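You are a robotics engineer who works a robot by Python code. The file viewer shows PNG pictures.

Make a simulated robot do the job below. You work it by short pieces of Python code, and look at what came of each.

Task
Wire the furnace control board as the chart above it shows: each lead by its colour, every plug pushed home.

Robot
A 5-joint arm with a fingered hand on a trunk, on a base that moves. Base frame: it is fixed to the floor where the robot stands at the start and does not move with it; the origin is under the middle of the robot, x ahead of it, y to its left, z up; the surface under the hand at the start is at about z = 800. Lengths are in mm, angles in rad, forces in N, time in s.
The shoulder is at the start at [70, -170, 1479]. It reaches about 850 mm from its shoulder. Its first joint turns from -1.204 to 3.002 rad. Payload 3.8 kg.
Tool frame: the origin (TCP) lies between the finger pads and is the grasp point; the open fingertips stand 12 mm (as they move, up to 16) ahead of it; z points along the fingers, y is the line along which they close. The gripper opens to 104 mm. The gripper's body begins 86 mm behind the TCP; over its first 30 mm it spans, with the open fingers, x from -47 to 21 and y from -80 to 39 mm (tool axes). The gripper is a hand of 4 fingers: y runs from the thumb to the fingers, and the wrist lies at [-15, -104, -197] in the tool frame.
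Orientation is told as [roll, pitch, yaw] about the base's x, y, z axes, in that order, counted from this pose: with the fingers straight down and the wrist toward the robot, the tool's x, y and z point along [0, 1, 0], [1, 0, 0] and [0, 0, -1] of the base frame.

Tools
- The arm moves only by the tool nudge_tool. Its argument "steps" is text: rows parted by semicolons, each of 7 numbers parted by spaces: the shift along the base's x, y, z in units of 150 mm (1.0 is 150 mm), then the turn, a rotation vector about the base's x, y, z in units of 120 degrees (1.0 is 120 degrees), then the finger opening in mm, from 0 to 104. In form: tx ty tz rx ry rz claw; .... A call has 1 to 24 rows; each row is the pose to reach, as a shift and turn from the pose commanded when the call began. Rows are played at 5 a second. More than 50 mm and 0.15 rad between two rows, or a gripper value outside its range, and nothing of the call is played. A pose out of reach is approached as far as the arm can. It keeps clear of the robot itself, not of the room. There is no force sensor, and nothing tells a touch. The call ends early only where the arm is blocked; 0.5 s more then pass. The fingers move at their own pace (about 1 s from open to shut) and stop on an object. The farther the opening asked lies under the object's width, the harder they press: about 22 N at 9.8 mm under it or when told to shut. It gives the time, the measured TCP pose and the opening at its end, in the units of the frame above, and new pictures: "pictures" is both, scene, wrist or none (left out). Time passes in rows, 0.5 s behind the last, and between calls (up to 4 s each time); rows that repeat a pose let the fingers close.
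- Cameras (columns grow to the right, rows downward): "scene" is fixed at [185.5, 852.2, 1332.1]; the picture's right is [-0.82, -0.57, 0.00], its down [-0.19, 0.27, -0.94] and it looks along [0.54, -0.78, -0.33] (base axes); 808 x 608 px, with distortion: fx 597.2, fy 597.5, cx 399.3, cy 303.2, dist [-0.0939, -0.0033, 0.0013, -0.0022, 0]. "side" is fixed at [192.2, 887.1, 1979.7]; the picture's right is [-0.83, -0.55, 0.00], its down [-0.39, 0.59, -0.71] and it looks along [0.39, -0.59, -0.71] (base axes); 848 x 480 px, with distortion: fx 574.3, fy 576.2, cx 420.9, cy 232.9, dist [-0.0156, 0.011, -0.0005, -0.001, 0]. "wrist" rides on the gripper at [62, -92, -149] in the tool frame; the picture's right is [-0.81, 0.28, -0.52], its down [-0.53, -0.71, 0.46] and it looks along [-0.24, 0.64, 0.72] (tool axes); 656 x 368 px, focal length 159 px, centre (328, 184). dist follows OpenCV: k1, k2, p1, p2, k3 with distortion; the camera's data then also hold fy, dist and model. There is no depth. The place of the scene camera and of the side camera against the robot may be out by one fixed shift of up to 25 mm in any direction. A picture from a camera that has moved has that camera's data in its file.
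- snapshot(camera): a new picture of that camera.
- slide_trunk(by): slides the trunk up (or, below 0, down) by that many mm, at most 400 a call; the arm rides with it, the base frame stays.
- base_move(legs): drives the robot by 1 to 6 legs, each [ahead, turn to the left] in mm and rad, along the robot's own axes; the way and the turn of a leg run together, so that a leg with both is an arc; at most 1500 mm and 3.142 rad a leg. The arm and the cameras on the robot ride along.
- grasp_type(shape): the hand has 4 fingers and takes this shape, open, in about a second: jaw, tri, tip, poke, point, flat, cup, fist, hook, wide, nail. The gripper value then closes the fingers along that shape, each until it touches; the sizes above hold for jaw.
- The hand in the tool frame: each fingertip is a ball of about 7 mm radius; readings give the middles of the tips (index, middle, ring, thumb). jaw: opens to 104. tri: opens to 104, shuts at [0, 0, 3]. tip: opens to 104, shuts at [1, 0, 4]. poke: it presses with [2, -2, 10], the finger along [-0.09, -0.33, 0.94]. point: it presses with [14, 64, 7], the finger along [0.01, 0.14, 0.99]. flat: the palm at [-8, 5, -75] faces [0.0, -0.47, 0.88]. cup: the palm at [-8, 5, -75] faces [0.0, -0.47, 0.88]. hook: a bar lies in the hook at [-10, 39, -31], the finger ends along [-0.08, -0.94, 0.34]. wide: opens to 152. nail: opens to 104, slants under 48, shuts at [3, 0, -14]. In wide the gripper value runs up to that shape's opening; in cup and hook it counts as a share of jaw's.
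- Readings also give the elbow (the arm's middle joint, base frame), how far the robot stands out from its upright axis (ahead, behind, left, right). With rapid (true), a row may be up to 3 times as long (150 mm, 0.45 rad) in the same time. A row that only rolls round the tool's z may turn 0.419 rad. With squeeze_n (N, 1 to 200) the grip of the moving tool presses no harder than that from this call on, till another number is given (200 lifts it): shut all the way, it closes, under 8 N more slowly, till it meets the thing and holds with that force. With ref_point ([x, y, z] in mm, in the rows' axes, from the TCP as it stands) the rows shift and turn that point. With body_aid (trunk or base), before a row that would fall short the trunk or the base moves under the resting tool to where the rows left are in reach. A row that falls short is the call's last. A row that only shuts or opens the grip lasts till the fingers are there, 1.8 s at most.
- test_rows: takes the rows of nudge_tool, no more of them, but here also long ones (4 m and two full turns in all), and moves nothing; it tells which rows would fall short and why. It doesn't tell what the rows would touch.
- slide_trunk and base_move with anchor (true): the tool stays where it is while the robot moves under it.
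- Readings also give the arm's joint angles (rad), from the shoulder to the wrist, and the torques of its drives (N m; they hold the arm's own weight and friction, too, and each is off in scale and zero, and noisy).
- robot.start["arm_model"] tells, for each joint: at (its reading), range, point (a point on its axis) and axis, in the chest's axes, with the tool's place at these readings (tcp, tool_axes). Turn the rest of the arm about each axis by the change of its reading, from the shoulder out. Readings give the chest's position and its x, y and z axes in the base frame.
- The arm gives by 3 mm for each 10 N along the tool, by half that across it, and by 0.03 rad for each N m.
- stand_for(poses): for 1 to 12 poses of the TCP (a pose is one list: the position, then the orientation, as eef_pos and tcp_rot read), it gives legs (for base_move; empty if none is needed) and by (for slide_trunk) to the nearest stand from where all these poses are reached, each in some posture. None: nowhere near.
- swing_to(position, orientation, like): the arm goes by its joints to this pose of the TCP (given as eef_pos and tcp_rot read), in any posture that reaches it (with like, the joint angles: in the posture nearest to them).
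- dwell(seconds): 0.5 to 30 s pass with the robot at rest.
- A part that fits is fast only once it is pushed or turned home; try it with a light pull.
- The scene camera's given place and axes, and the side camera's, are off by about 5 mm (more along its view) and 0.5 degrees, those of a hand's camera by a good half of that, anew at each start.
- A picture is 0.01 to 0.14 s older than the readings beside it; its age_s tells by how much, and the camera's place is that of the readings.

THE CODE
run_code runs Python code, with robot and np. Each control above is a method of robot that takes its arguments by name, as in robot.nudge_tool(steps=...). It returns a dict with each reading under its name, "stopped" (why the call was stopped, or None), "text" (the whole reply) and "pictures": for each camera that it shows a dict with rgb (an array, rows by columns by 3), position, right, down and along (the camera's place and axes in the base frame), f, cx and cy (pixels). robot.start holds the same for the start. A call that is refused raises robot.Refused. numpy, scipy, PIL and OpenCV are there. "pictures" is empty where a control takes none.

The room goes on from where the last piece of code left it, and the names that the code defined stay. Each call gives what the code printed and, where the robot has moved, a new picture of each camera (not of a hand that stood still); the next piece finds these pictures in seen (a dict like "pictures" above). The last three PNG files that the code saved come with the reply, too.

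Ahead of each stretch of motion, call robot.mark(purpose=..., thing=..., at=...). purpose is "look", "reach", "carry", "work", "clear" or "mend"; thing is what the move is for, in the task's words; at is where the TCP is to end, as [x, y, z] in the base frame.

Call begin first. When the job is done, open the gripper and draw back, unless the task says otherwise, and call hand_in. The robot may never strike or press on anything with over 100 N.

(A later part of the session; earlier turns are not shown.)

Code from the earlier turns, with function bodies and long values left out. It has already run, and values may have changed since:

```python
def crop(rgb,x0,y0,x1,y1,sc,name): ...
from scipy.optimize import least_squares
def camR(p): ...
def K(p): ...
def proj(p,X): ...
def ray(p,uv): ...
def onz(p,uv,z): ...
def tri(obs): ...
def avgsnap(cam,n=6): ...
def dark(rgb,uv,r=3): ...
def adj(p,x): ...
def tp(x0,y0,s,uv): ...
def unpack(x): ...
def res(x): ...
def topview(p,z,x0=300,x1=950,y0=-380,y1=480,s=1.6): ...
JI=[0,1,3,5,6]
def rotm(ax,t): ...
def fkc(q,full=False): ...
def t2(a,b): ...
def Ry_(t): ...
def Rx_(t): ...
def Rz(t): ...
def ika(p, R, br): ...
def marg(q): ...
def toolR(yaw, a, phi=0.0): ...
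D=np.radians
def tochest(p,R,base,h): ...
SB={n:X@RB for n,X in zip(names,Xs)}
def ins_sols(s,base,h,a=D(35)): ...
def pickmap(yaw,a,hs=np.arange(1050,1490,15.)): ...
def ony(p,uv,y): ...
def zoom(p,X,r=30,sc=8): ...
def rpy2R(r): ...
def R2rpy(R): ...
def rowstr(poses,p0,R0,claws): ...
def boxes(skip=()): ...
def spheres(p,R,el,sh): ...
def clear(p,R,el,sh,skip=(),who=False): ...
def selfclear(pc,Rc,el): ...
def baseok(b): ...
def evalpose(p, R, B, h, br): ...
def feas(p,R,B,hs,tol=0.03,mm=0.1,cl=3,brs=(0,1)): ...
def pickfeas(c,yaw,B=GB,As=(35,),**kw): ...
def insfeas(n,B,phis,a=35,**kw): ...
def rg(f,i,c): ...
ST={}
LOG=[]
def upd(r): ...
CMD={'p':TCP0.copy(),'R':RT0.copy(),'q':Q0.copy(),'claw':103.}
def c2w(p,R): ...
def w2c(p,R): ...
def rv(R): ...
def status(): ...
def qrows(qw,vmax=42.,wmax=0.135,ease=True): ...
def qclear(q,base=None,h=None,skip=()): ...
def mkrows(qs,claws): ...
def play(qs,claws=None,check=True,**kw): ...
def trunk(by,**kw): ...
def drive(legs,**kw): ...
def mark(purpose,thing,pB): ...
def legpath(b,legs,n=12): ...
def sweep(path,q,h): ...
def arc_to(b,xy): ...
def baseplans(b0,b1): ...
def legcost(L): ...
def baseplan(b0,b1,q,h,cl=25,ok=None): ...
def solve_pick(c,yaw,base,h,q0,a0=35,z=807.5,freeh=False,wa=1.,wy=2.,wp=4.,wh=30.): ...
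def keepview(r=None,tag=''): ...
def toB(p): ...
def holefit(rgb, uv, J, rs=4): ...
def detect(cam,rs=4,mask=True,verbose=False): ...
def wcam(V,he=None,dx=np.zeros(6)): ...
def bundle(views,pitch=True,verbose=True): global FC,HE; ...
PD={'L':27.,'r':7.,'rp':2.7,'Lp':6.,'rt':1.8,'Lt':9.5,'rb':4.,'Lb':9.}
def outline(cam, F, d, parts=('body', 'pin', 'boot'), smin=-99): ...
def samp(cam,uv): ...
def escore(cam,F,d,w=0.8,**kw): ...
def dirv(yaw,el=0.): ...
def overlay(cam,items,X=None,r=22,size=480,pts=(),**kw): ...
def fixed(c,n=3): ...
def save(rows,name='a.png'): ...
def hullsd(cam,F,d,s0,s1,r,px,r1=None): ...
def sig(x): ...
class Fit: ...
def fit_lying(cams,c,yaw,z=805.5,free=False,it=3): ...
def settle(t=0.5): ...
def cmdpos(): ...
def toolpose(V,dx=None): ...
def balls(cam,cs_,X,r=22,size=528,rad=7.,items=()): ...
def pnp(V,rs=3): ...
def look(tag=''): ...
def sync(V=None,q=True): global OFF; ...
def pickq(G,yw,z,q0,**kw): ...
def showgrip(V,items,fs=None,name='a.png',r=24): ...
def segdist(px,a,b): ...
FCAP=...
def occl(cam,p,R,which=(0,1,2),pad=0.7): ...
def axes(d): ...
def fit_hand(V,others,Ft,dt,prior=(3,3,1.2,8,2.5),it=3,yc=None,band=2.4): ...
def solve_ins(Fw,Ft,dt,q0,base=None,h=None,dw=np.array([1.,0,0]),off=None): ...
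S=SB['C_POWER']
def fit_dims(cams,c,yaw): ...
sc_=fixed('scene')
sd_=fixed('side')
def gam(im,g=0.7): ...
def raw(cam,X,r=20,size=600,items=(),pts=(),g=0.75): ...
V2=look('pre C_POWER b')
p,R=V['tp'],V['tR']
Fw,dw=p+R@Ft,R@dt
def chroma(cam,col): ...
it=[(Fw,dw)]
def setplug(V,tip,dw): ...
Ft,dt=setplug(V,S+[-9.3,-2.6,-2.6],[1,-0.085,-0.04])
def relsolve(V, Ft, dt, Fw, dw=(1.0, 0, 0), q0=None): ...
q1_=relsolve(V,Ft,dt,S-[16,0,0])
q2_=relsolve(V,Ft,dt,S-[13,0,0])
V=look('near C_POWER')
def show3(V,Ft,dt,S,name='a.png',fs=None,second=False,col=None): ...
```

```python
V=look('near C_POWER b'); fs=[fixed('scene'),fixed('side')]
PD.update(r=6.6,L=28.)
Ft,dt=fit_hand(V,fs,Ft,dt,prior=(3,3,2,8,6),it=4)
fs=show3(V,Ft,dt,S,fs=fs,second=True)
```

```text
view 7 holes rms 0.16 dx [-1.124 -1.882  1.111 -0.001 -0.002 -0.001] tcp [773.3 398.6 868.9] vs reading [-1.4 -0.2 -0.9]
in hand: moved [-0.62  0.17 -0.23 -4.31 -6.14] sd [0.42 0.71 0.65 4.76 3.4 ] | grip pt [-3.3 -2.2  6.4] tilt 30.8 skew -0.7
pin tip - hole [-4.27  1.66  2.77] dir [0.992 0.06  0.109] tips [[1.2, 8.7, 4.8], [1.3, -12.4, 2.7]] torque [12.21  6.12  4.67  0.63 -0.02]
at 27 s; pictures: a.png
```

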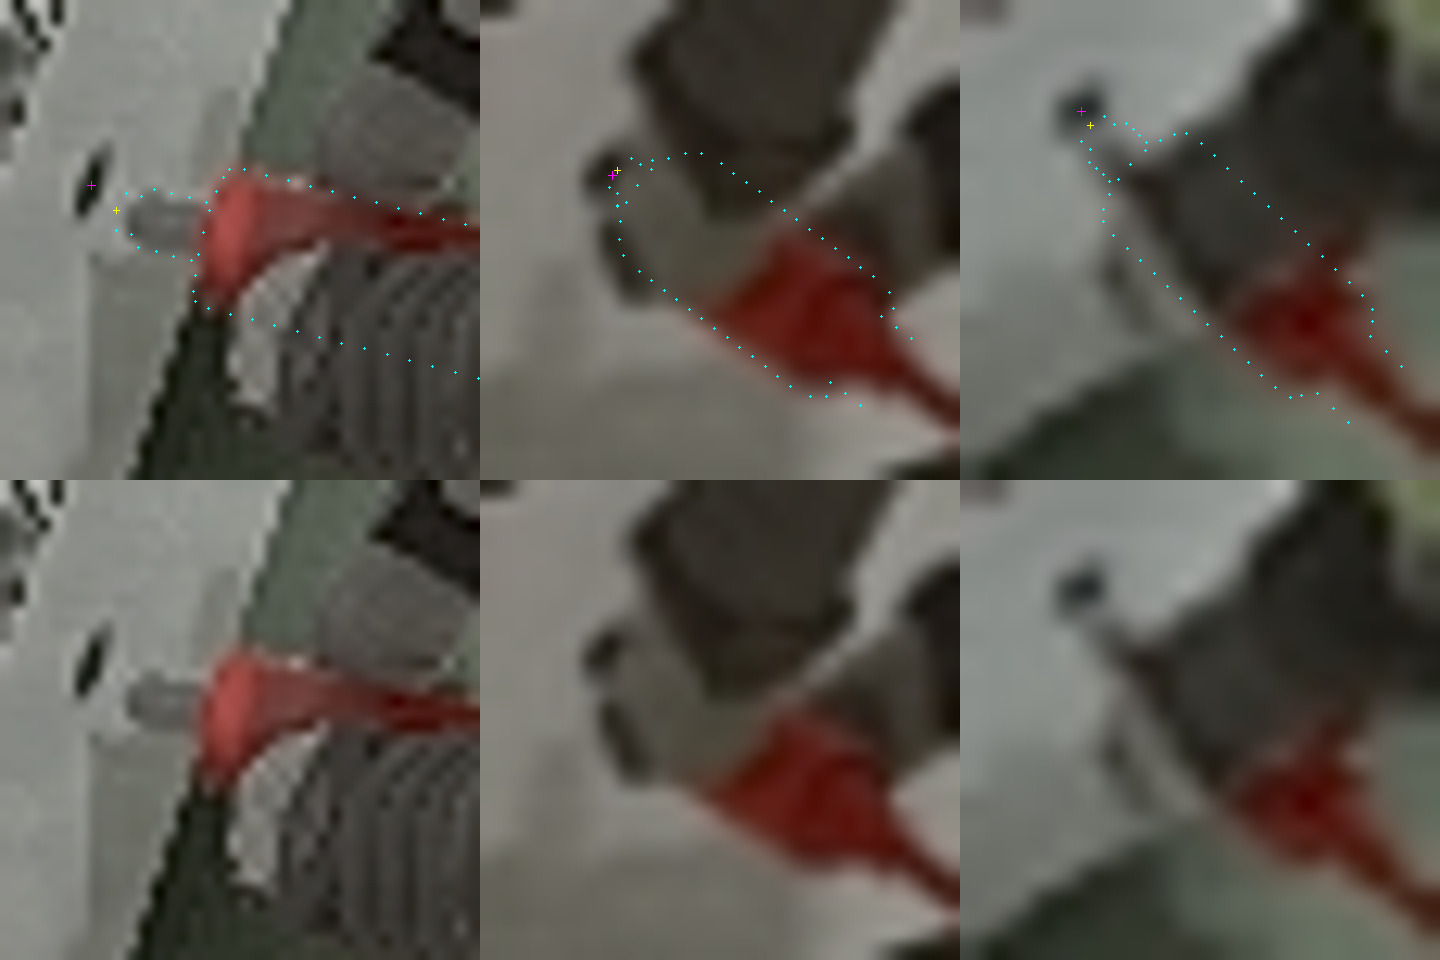

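```python
Ft,dt=setplug(V,S+[-4.6,2.1,1.6],[1,0.06,0.065]); print(Ft-15*dt,dt)
qq=[relsolve(V,Ft,dt,S-[x,0,0]) for x in(14,12.5,11,9.5,8)]
play([(CMD['q']+qq[0])/2]+qq); V=look('tip in C_POWER')
fs=show3(V,Ft,dt,S,second=True)
```

```text
[-3.717 -2.64   6.392] [0.838 0.007 0.545]
t 28.9 stop None | tcp [780.8 398.4 868.1] meas-cmd [ 3.7 -1.6 -3.4] [0.001 0.005 0.004] open 5.5 | base [  2.8 596.4  16.2] h 1254.6 | q [ 0.73   0.363  0.983 -1.302  1.97 ] dq [ 0.016  0.    -0.031  0.011 -0.01 ]
view 5 holes rms 0.16 dx [-0.413 -1.348 -1.202  0.    -0.002  0.   ] tcp [779.8 397.7 869.1] vs reading [-0.9 -0.7  1. ]
pin tip - hole [ 1.93 -0.    0.29] dir [ 1.     0.004 -0.002] tips [[1.2, 8.7, 4.8], [1.3, -12.4, 2.7]] torque [12.94  6.04  5.12  0.96  0.05]
at 29 s; pictures: scene, wrist, side, a.png
```

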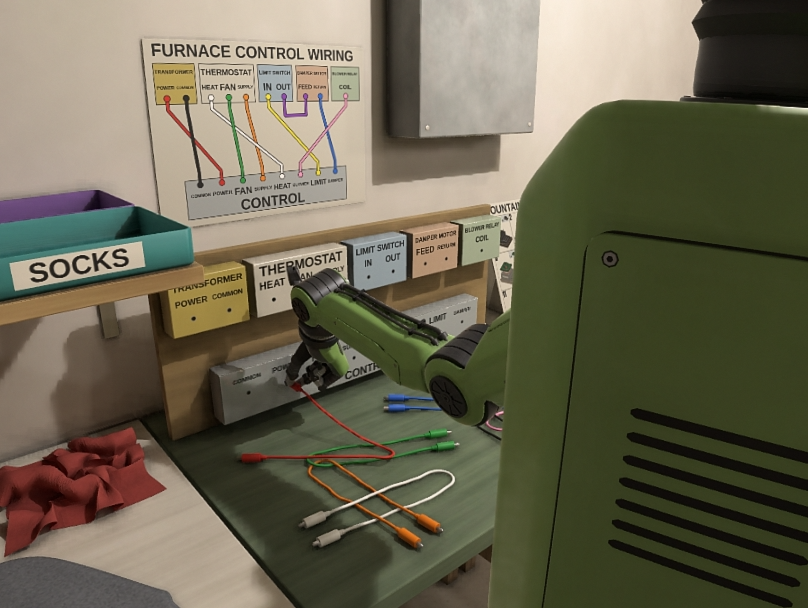

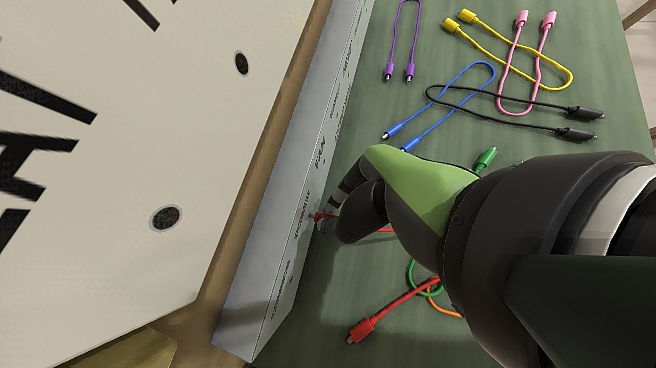

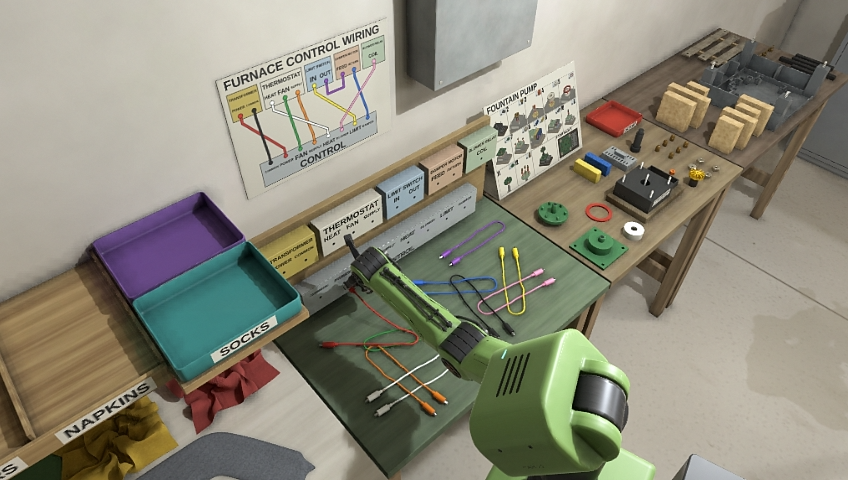

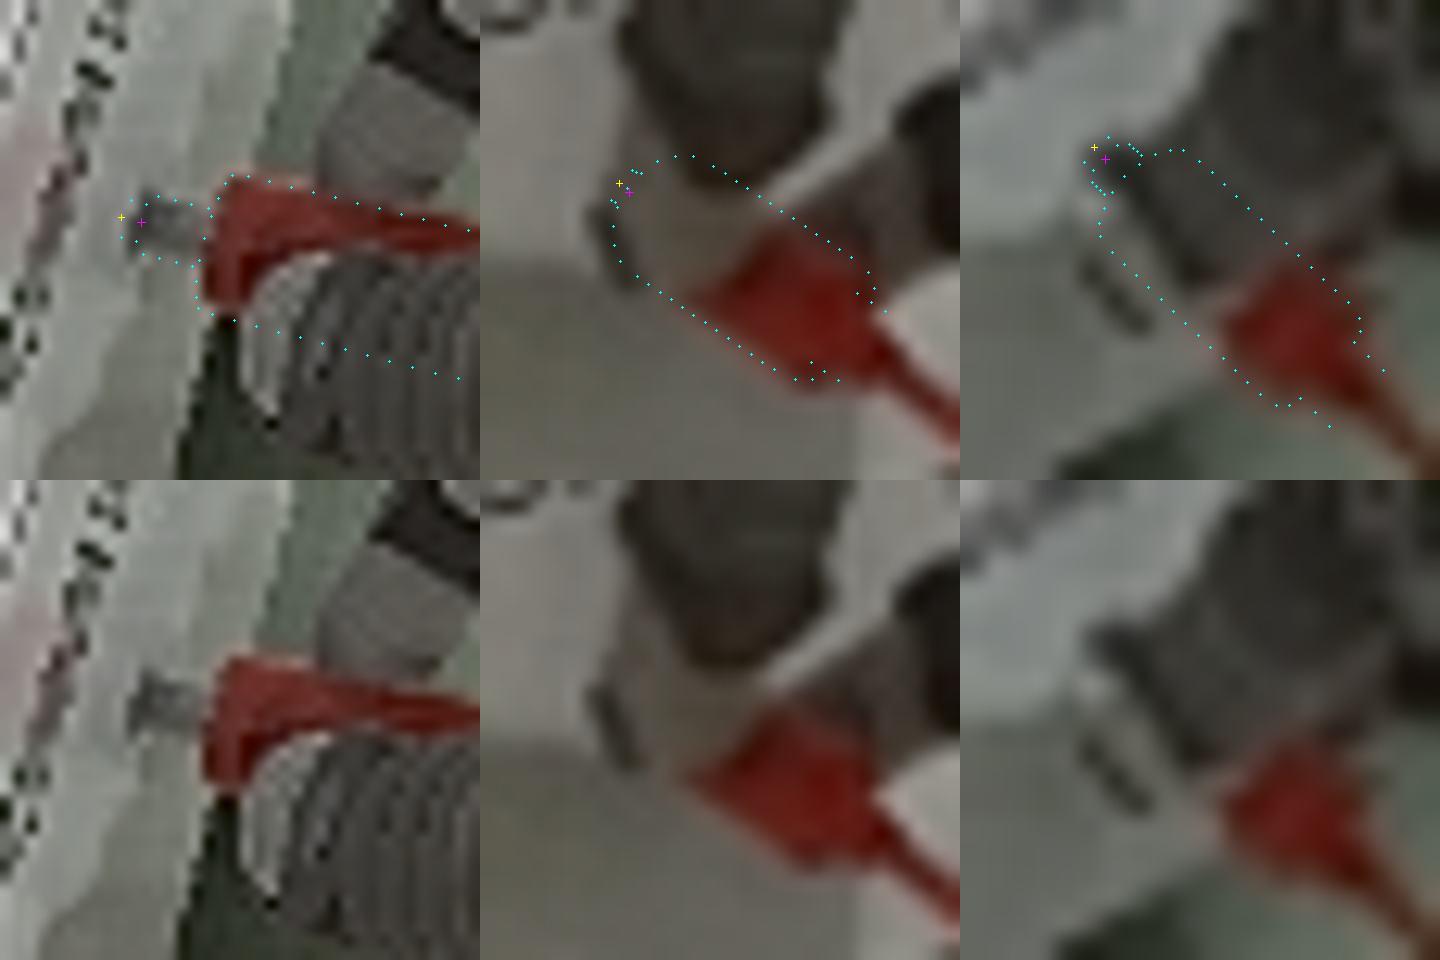

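```python
qq=[relsolve(V,Ft,dt,S-[x,0,0]) for x in(6.5,5,3.5)]
play(qq); V=look('half in C_POWER')
fs=show3(V,Ft,dt,S,second=True)
```

```text
t 30.1 stop None | tcp [785.9 398.5 870. ] meas-cmd [ 2.2 -2.6  1.4] [ 0.001  0.001 -0.001] open 4.0 | base [  5.2 597.1  16.3] h 1252.7 | q [ 0.749  0.361  0.948 -1.279  1.977] dq [ 0.017 -0.    -0.031  0.016 -0.004]
view 4 holes rms 0.10 dx [-1.207 -1.887 -1.165  0.002 -0.001  0.001] tcp [785.2 397.4 869.2] vs reading [-0.7 -1.1 -0.8]
pin tip - hole [ 7.4  -0.42  0.55] dir [ 1.    -0.002  0.004] tips [[1.8, 1.6, 1.6], [0.6, -5.9, 0.7]] torque [12.98  5.93  4.45  0.75 -0.02]
at 31 s; pictures: scene, wrist, side, a.png
```

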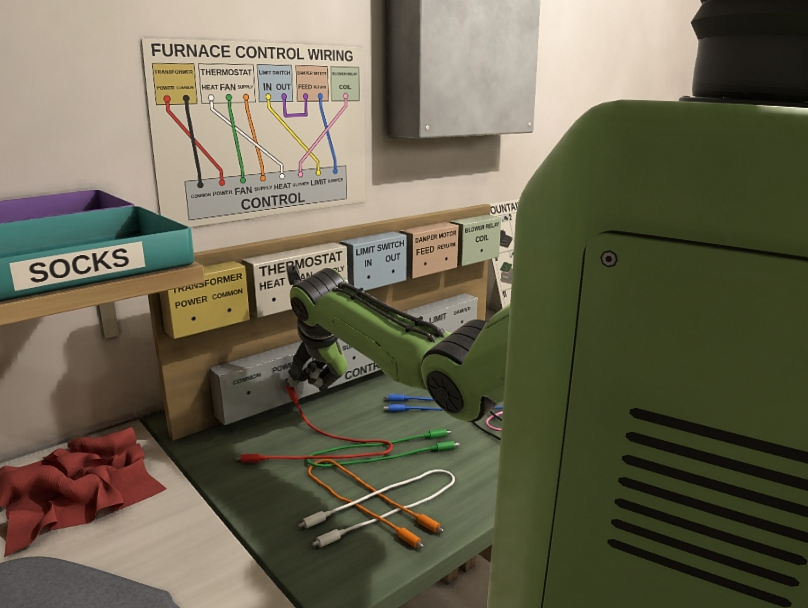

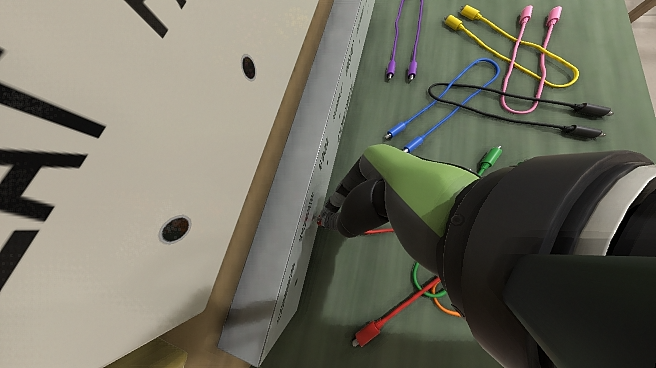

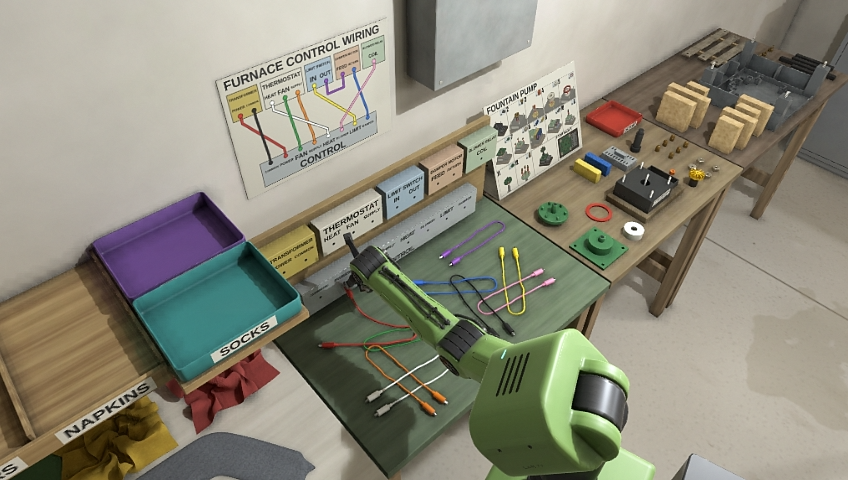

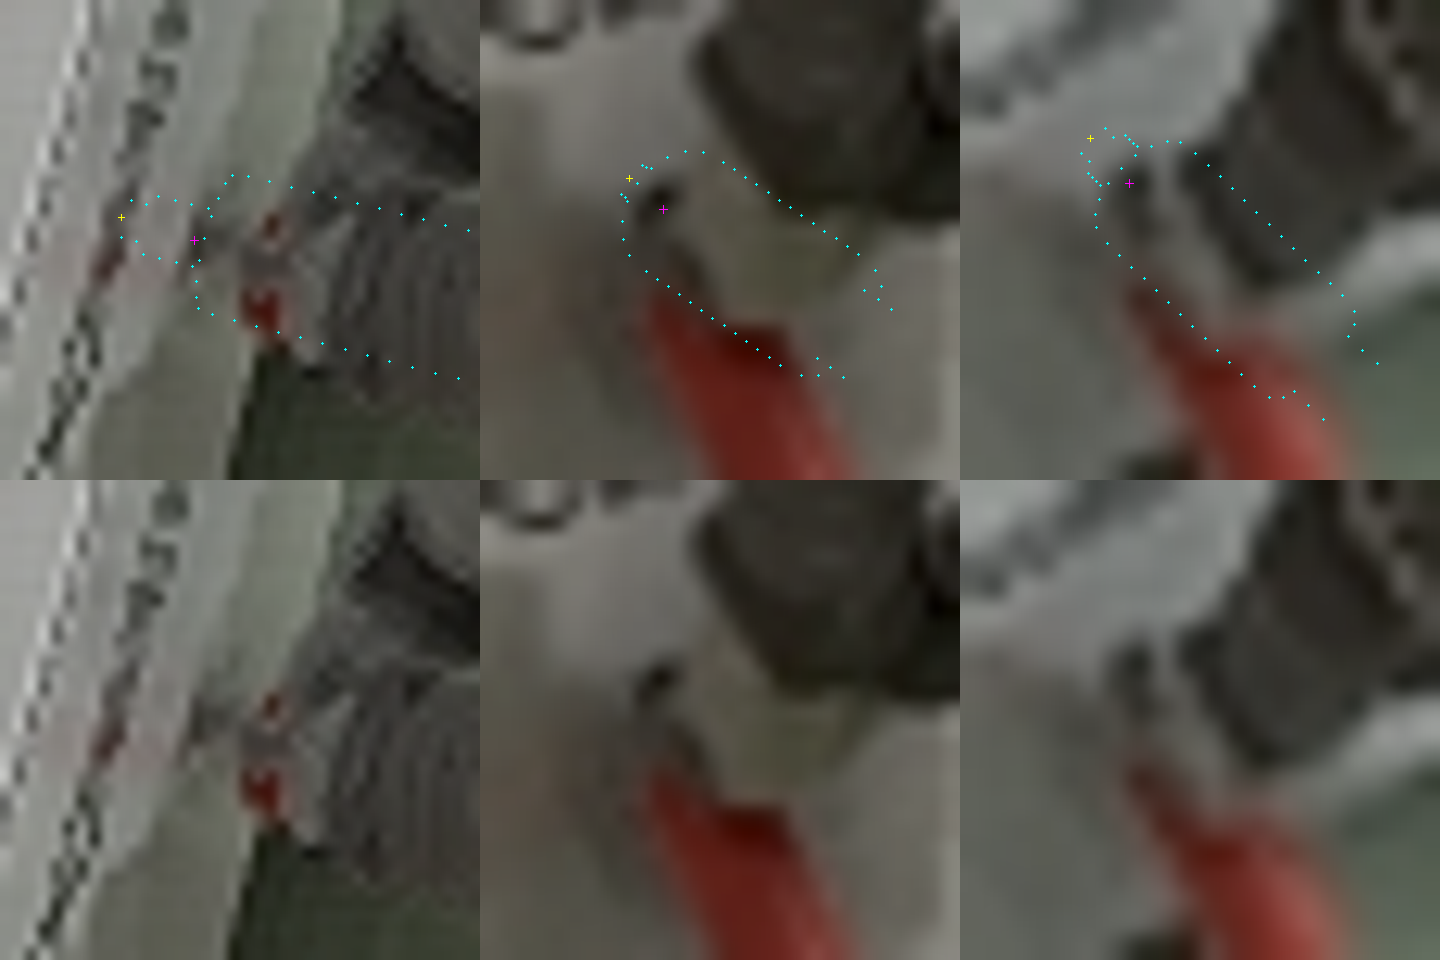

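```python
save([[raw(V['cam'],S-[20,0,5],r=34,size=544),raw(fs[0],S-[25,0,10],r=34,size=544),raw(fs[1],S-[25,0,10],r=24,size=544)]])
print(LOG[-1]['opening'],LOG[-1]['fingertips'])
for l in LOG[-5:]: print(l['clock'],l['opening'],l['joint torques'])
```

```text
4.0 [[1.8, 1.6, 1.6], [-7.6, -1.8, -59.0], [-25.3, -3.7, -65.0], [0.6, -5.9, 0.7]]
21.7 14.3 [9.07, 4.33, -0.26, 3.67, 0.0, 0.24, -0.05]
25.1 6.3 [11.66, 6.66, -0.2, 4.26, -0.07, 0.69, -0.01]
27.2 5.5 [12.21, 6.12, -0.2, 4.67, -0.02, 0.63, -0.02]
28.9 5.5 [12.94, 6.04, -0.11, 5.12, -0.02, 0.96, 0.05]
30.1 4.0 [12.98, 5.93, -0.37, 4.45, -0.04, 0.75, -0.02]
at 31 s; pictures: a.png
```

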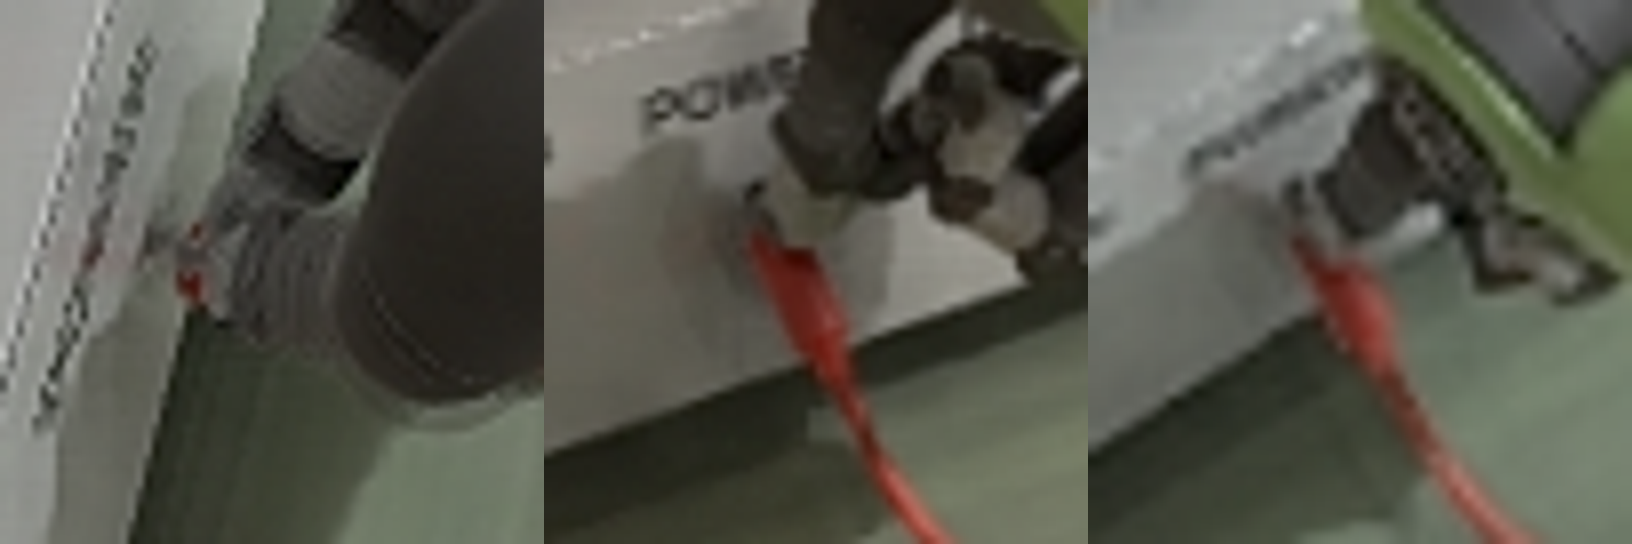

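```python
mark('mend','red lead plug',S-[22,0,0])
qb=relsolve(V,Ft,dt,S-[7,0,0])
play([CMD['q'],qb],26); V=look('released'); fs=[fixed('scene'),fixed('side')]
save([[raw(V['cam'],S-[20,0,5],r=34,size=544),raw(fs[0],S-[25,0,10],r=34,size=544),raw(fs[1],S-[25,0,10],r=24,size=544)]])
print(ST['tips'])
```

```text
t 32.6 stop None | tcp [780.2 398.5 866.7] meas-cmd [ 1.9 -2.1 -2.5] [ 0.003  0.002 -0.003] open 26.0 | base [  4.  596.5  16.2] h 1253.3 | q [ 0.731  0.363  0.977 -1.297  1.977] dq [ 0.014  0.001 -0.03   0.016 -0.004]
view 5 holes rms 0.18 dx [-0.361 -2.3    0.617 -0.002 -0.001 -0.001] tcp [780.2 397.  868.1] vs reading [-0.  -1.4  1.4]
[[  0.3  19.6   4.7]
 [ -7.9  -4.3 -47.2]
 [-24.9  -7.1 -54.1]
 [  0.  -21.3   2.7]]
at 33 s; pictures: scene, wrist, side, a.png
```

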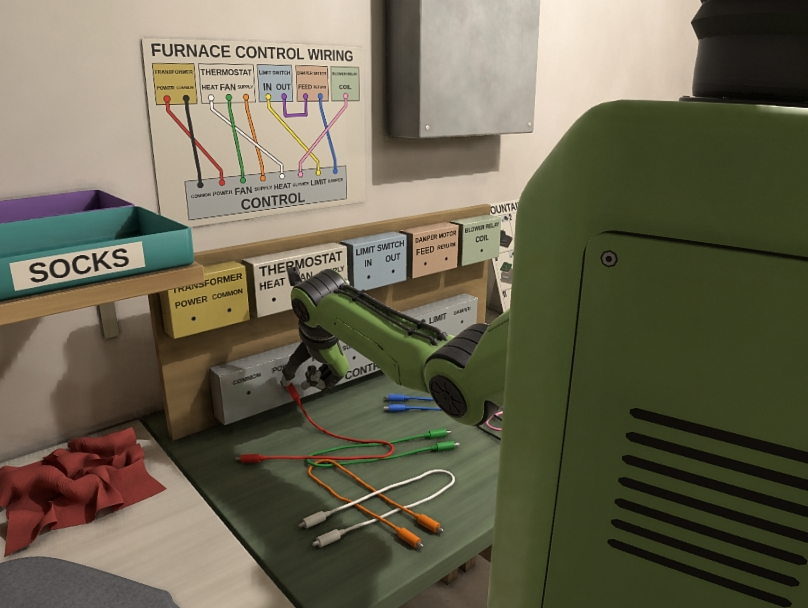

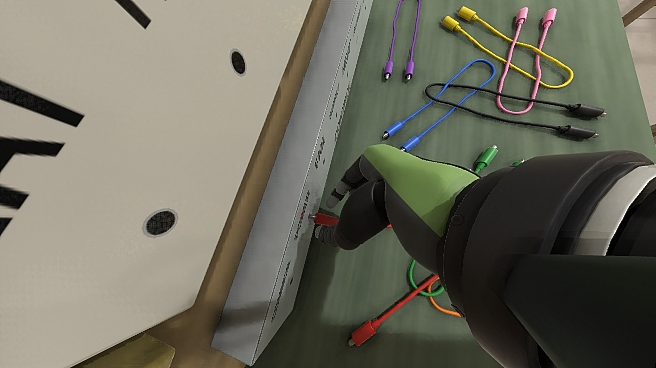

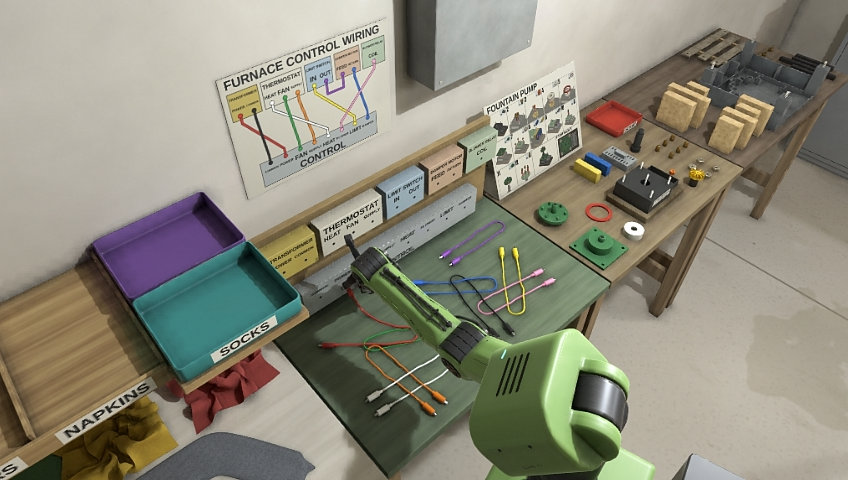

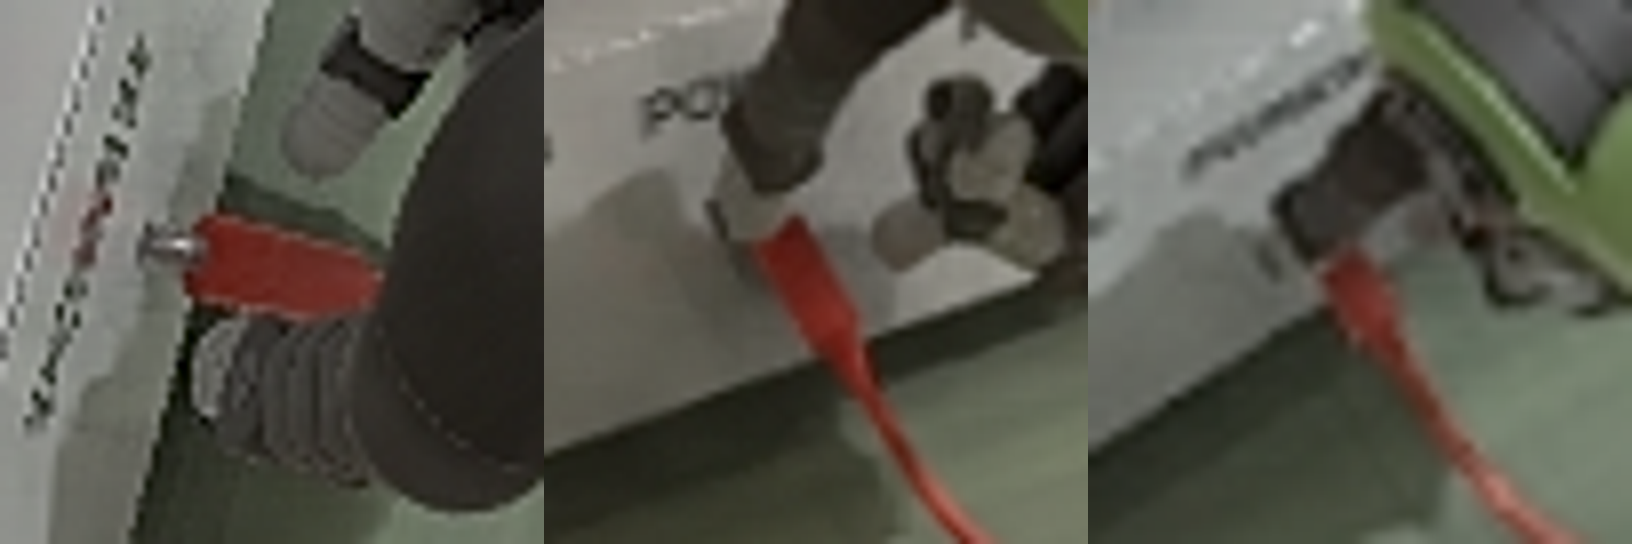

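```python
def fit_world(V,others,F,d,prior=(4,4,4,12,12),it=4,srange=(-99,99),ex=True):
    p,R=V['tp'],V['tR']; e1=np.cross(d,[0,1,0.]);e1/=np.linalg.norm(e1); e2=np.cross(e1,d)
    def g(x):
        dd=d+e1*D(x[3])+e2*D(x[4]); dd/=np.linalg.norm(dd); return F+d*(x[0]-14)+e1*x[1]+e2*x[2]+14*dd,dd
    x=np.zeros(5)
    for i in range(it):
        f_=[Fit(c,*g(x),srange=srange,excl=occl(c,p,R) if ex else None) for c in[V['cam']]+others]
        x=least_squares(lambda x:np.r_[np.concatenate([f.res(*g(x)) for f in f_]),x/np.array(prior)*2],x+1e-3,loss='soft_l1',max_nfev=25).x
    return g(x)
def setfing(V):
    T=V['tips']; ti,tt=T[0],T[3]
    FCAP[0]=(tuple(tt),(0,tt[1]*0.6-15,-16),7.8,8.6); FCAP[1]=((0,tt[1]*0.6-15,-16),(0,-32,-48),8.6,10.5)
setfing(V)
d0=dirv(D(-3),D(27)); Fw,dw=fit_world(V,fs,S-8.5*d0,d0)
print(Fw-S,dw,Fw+10*dw-S,np.degrees(np.arcsin(dw[2])))
save([[raw(c,Fw-12*dw,r=rr,size=544,items=[(Fw,dw)],pts=[S]) for c,rr in((V['cam'],22),(fs[0],20),(fs[1],14))]])
```

```text
[-7.195 -0.07  -6.394] [0.836 0.017 0.549] [ 1.161  0.105 -0.902] 33.308116208053995
at 33 s; pictures: a.png
```

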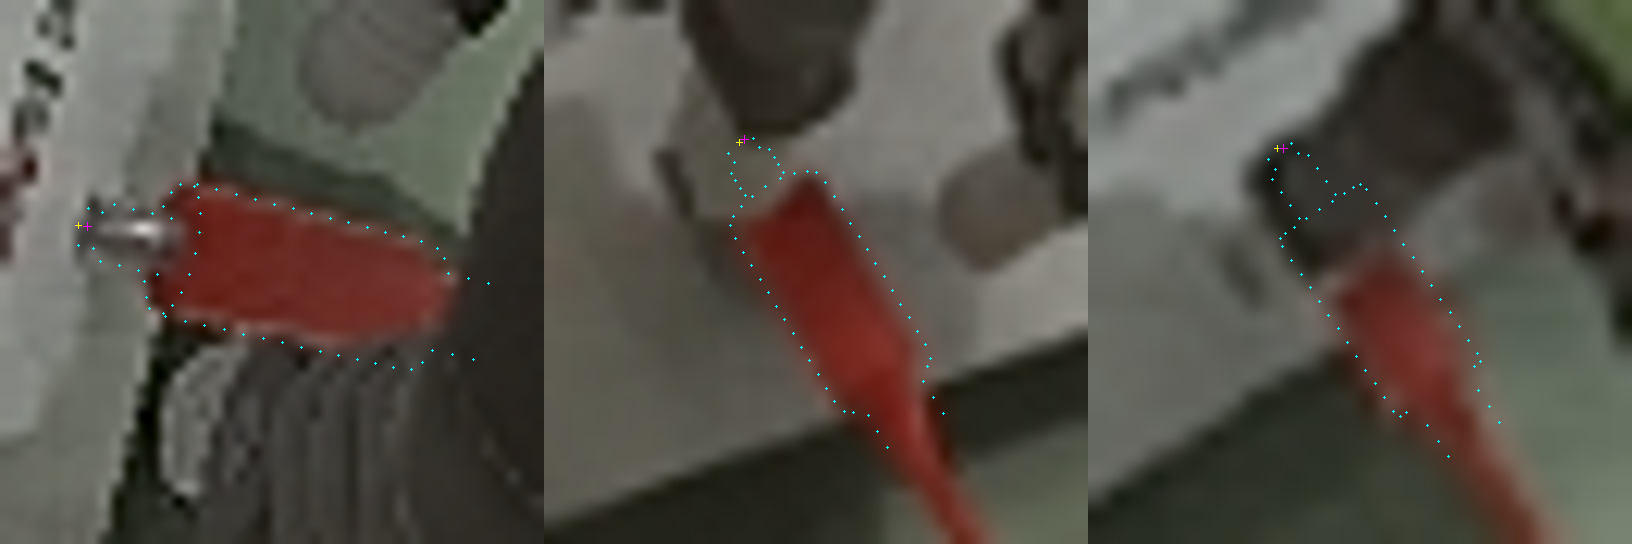

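```python
GP2=np.array([1.,-1.3,3.2])
def relpinch(V,G,dw,tilt,q0=None,gp=None):
    gp=GP2 if gp is None else gp
    pc,Rc=c2w(CMD['p'],CMD['R']); dp=V['tp']-pc; dR=V['tR']@Rc.T
    def f(q):
        p,R=c2w(*fkc(q)); R=dR@R; y=R[:,1]; n=np.array([1.,0,0]); n=n-(n@y)*y; n/=np.linalg.norm(n)
        return np.r_[p+dp+R@gp-G,y@dw*150,(np.arctan2(n@R[:,2],n@R[:,0])-D(tilt))*150]
    s=least_squares(f,CMD['q'] if q0 is None else q0); assert s.cost<0.05 and marg(s.x)>0.01,(s.cost,s.x); return s.x
G=Fw-17*dw; qa=relpinch(V,G+[0,0,11],dirv(0,D(15)),35); qg=relpinch(V,G,dw,35); print(qg-CMD['q'],qclear(qa),qclear(qg))
qs=qrows([CMD['q'],qa,qg],vmax=6,wmax=0.07); print(len(qs))
play(qs,26); V=look('around drooping'); setfing(V); fs=[fixed('scene'),fixed('side')]
Fw,dw=fit_world(V,fs,Fw,dw,prior=(2,2,2,6,6),it=2); print(Fw-S,dw,'grip pt in tool',V['tR'].T@(Fw-17*dw-V['tp']),V['tR'].T@dw,ST['tips'][[0,3]])
showgrip(V,[(Fw,dw)],fs[:1],r=28)
```

```text
[-0.124  0.009  0.079  0.216 -0.158] ((19.8, 0, 'ctrl'), 175) ((16.2, 0, 'ctrl'), 173)
6
t 34.3 stop None | tcp [779.9 402.6 849.6] meas-cmd [ 2.2 -1.7 -0.5] [-0.001  0.001 -0.001] open 26.0 | base [  4.  596.5  16.2] h 1253.3 | q [ 0.606  0.37   1.065 -1.087  1.82 ] dq [ 0.012 -0.    -0.021  0.01  -0.003]
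view 6 holes rms 0.19 dx [-0.332 -1.586  0.256  0.    -0.     0.   ] tcp [779.6 402.  849.9] vs reading [-0.2 -0.6  0.3]
[-7.942 -0.532 -5.618] [ 0.776 -0.021  0.631] grip pt in tool [0.209 0.333 3.982] [ 1.    -0.009 -0.028] [[  0.3  19.6   4.7]
 [  0.  -21.3   2.7]]
at 34 s; pictures: scene, wrist, side, a.png
```

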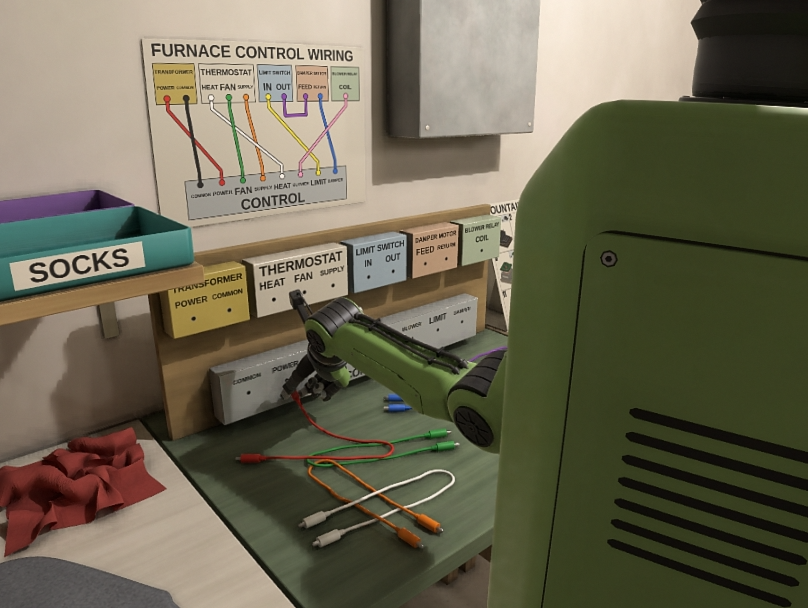

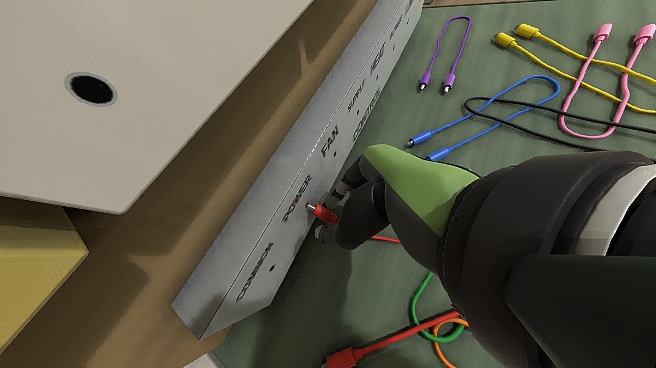

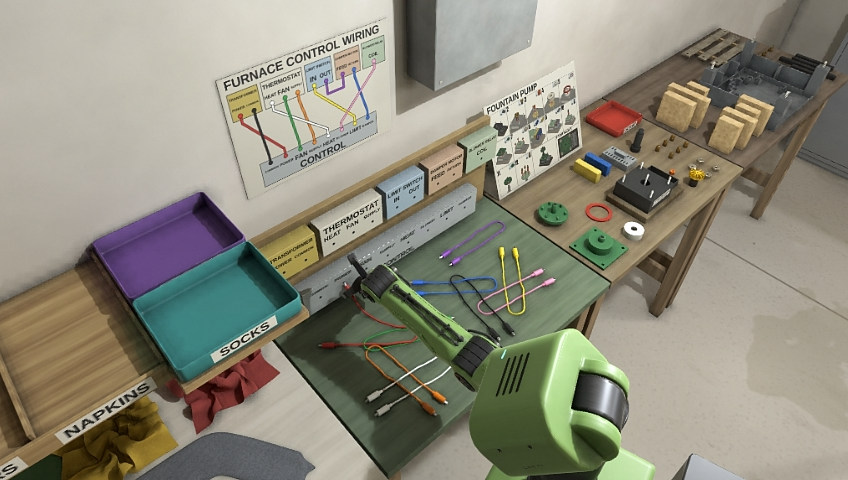

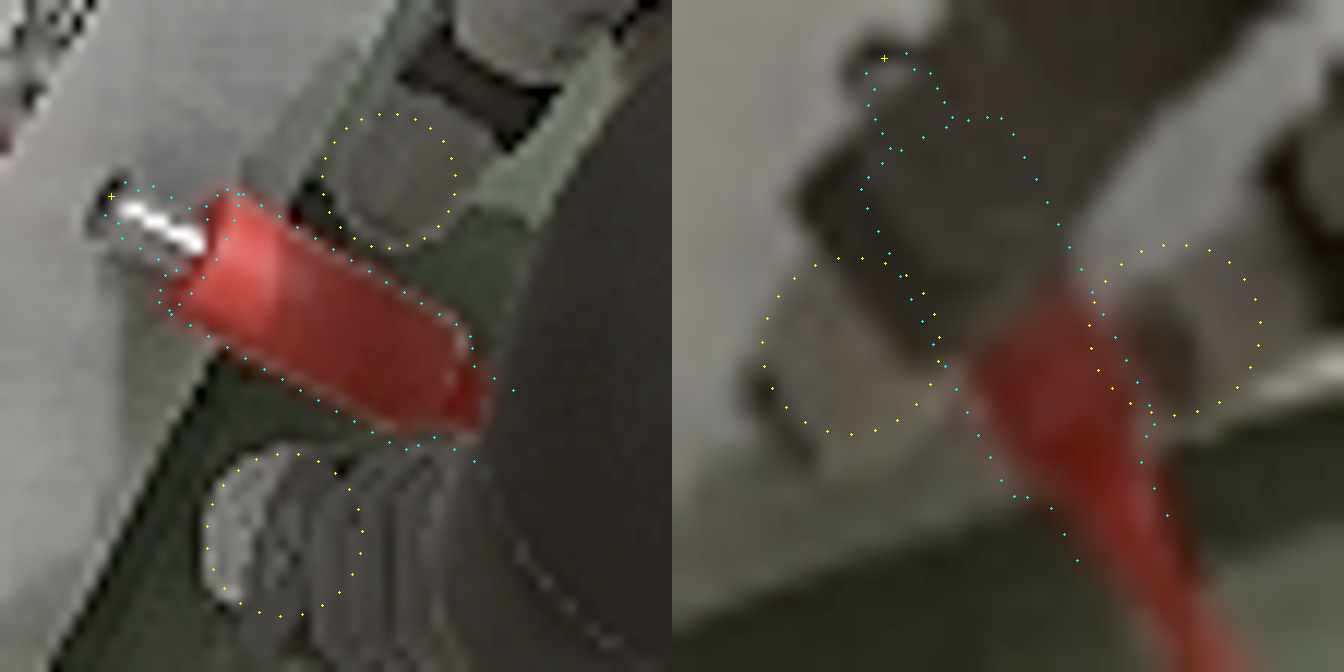

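```python
Ga=0.5*(G+(Fw-17*dw)); dw=dirv(0,D(35.5)); qg=relpinch(V,Ga+[0,-0.3,-0.4],dw,35)
play([qg,qg],[26,0],squeeze_n=3); settle(0.6); V=look('light pinch'); setfing(V); fs=[fixed('scene'),fixed('side')]
Fw,dw=fit_world(V,fs,Ga+17*dw,dw,prior=(2,2,2,6,6),it=3); print(Fw-S,dw,Fw+10*dw-S,'grip pt in tool',V['tR'].T@(Fw-17*dw-V['tp']),V['tR'].T@dw,ST['tips'][[0,3]])
showgrip(V,[(Fw,dw)],fs[:1],r=28)
```

```text
t 35.7 stop None | tcp [780.3 400.6 848.6] meas-cmd [ 2.6 -2.2  0.3] [ 0.003 -0.001 -0.003] open 9.3 | base [  4.  596.5  16.2] h 1253.3 | q [ 0.606  0.372  1.058 -1.082  1.822] dq [ 0.013  0.    -0.022  0.008  0.001]
t 36.3 stop None | tcp [780.3 400.7 848.6] meas-cmd [ 2.5 -2.1  0.2] [ 0.003 -0.001 -0.003] open 9.0 | base [  4.  596.5  16.2] h 1253.3 | q [ 0.606  0.372  1.058 -1.08   1.822] dq [ 0.013  0.    -0.022  0.01   0.001]
view 6 holes rms 0.10 dx [ 0.28  -0.758 -0.35   0.001 -0.001  0.   ] tcp [779.8 400.8 848.2] vs reading [-0.5  0.2 -0.4]
[-8.007 -0.74  -4.672] [0.792 0.012 0.61 ] [-0.086 -0.623  1.431] grip pt in tool [ 1.645 -1.228  1.742] [ 1.    -0.029  0.01 ] [[  0.4  12.    4. ]
 [  0.3 -12.9   3.2]]
at 36 s; pictures: scene, wrist, side, a.png
```

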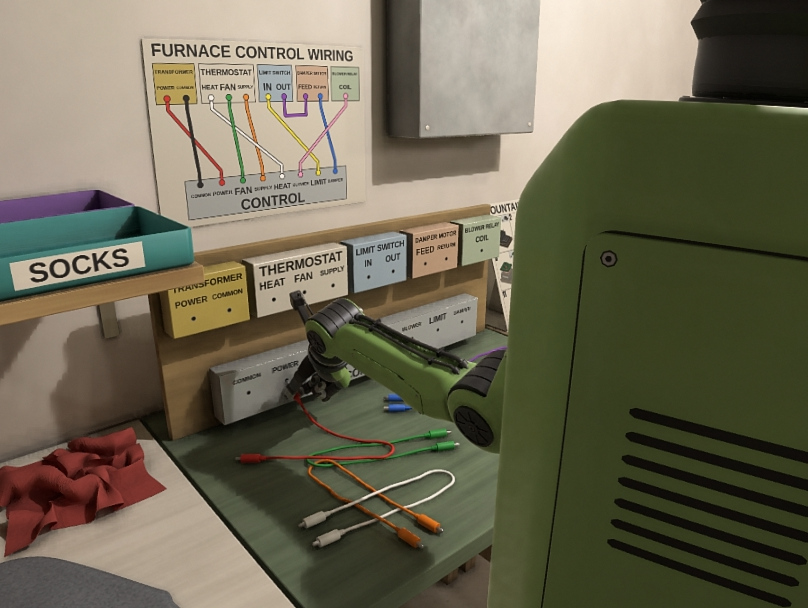

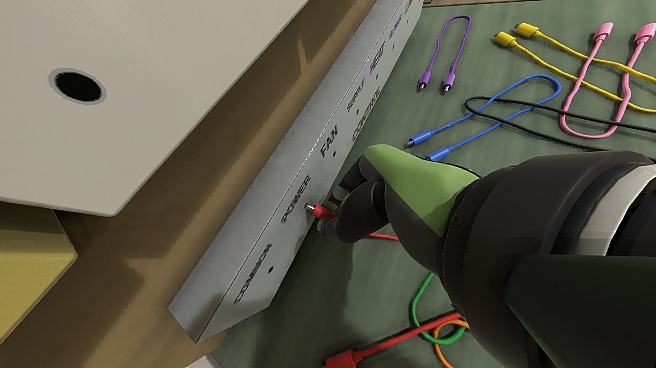

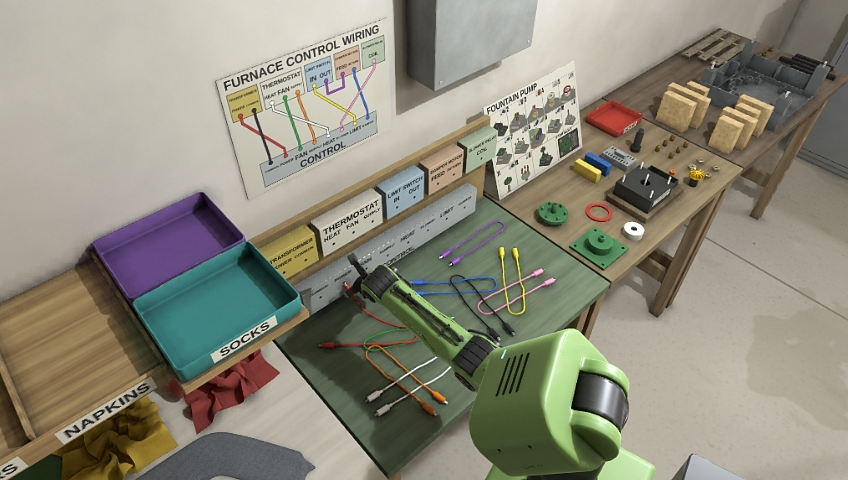

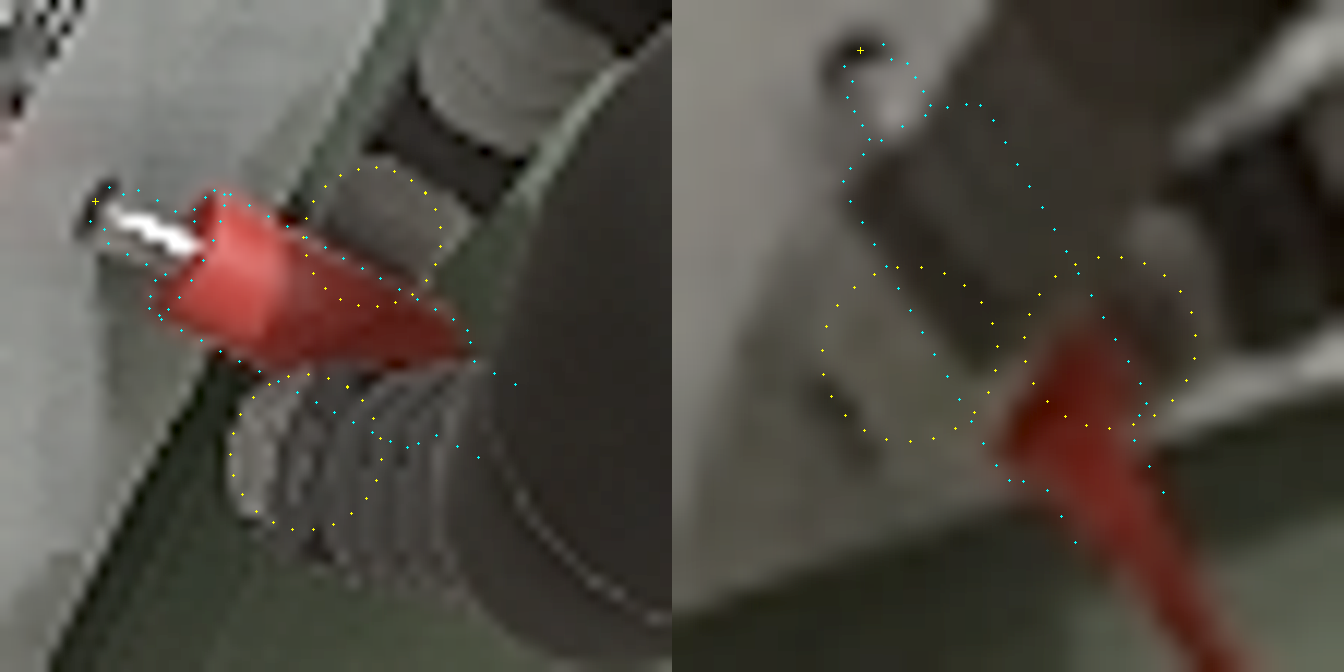

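```python
GP2=np.array([0.6,-0.8,3.0]); Gn=V['tp']+V['tR']@GP2; tip=S+[0.6,-0.2,0.3]; rad=np.linalg.norm(tip-Gn); th0=np.arcsin((tip-Gn)[2]/rad); print(rad,np.degrees(th0),Gn-S)
qq=[];q=CMD['q']
for s in np.linspace(0,1,9)[1:]:
    th=th0*(1-s); d_=dirv(0,th); q=relpinch(V,S+[0.6+2.4*s,-0.2*(1-s),0.3*(1-s)]-rad*d_,d_,35,q); qq.append(q)
print([qclear(q)[0] for q in qq[-2:]])
play(qq); V=look('levelled'); setfing(V); fs=[fixed('scene'),fixed('side')]
Ft,dt=setplug(V,S+[3,0,0],[1,0,0]); Ft,dt=fit_hand(V,fs,Ft,dt,prior=(3,3,2,10,6),it=4); fs=show3(V,Ft,dt,S,fs=fs,second=True)
```

```text
27.90337179619203 37.611692596669485 [-21.497  -0.773 -16.73 ]
[(25.1, 0, 'ctrl'), (25.8, 0, 'ctrl')]
t 38.1 stop None | tcp [778.2 402.1 865.8] meas-cmd [ 4.1 -1.8  0.9] [-0.     0.     0.003] open 8.9 | base [  4.  596.6  16.2] h 1253.3 | q [ 0.691  0.36   1.03  -1.288  2.016] dq [ 0.013  0.002 -0.025  0.014 -0.007]
view 6 holes rms 0.12 dx [ 0.584 -1.736 -0.486 -0.    -0.002  0.001] tcp [776.6 401.7 865. ] vs reading [-1.7 -0.4 -0.8]
in hand: moved [ -0.29  -1.99   0.46 -39.46  -4.97] sd [0.55 1.4  0.95 8.77 4.81] | grip pt [ 3.4 -0.4  2.7] tilt 0.4 skew -3.8
pin tip - hole [-1.76 -6.44 14.85] dir [ 0.822 -0.204  0.533] tips [[0.4, 12.0, 4.0], [0.3, -12.9, 3.2]] torque [12.43  5.82  4.51  0.5   0.04]
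at 38 s; pictures: scene, wrist, side, a.png
```

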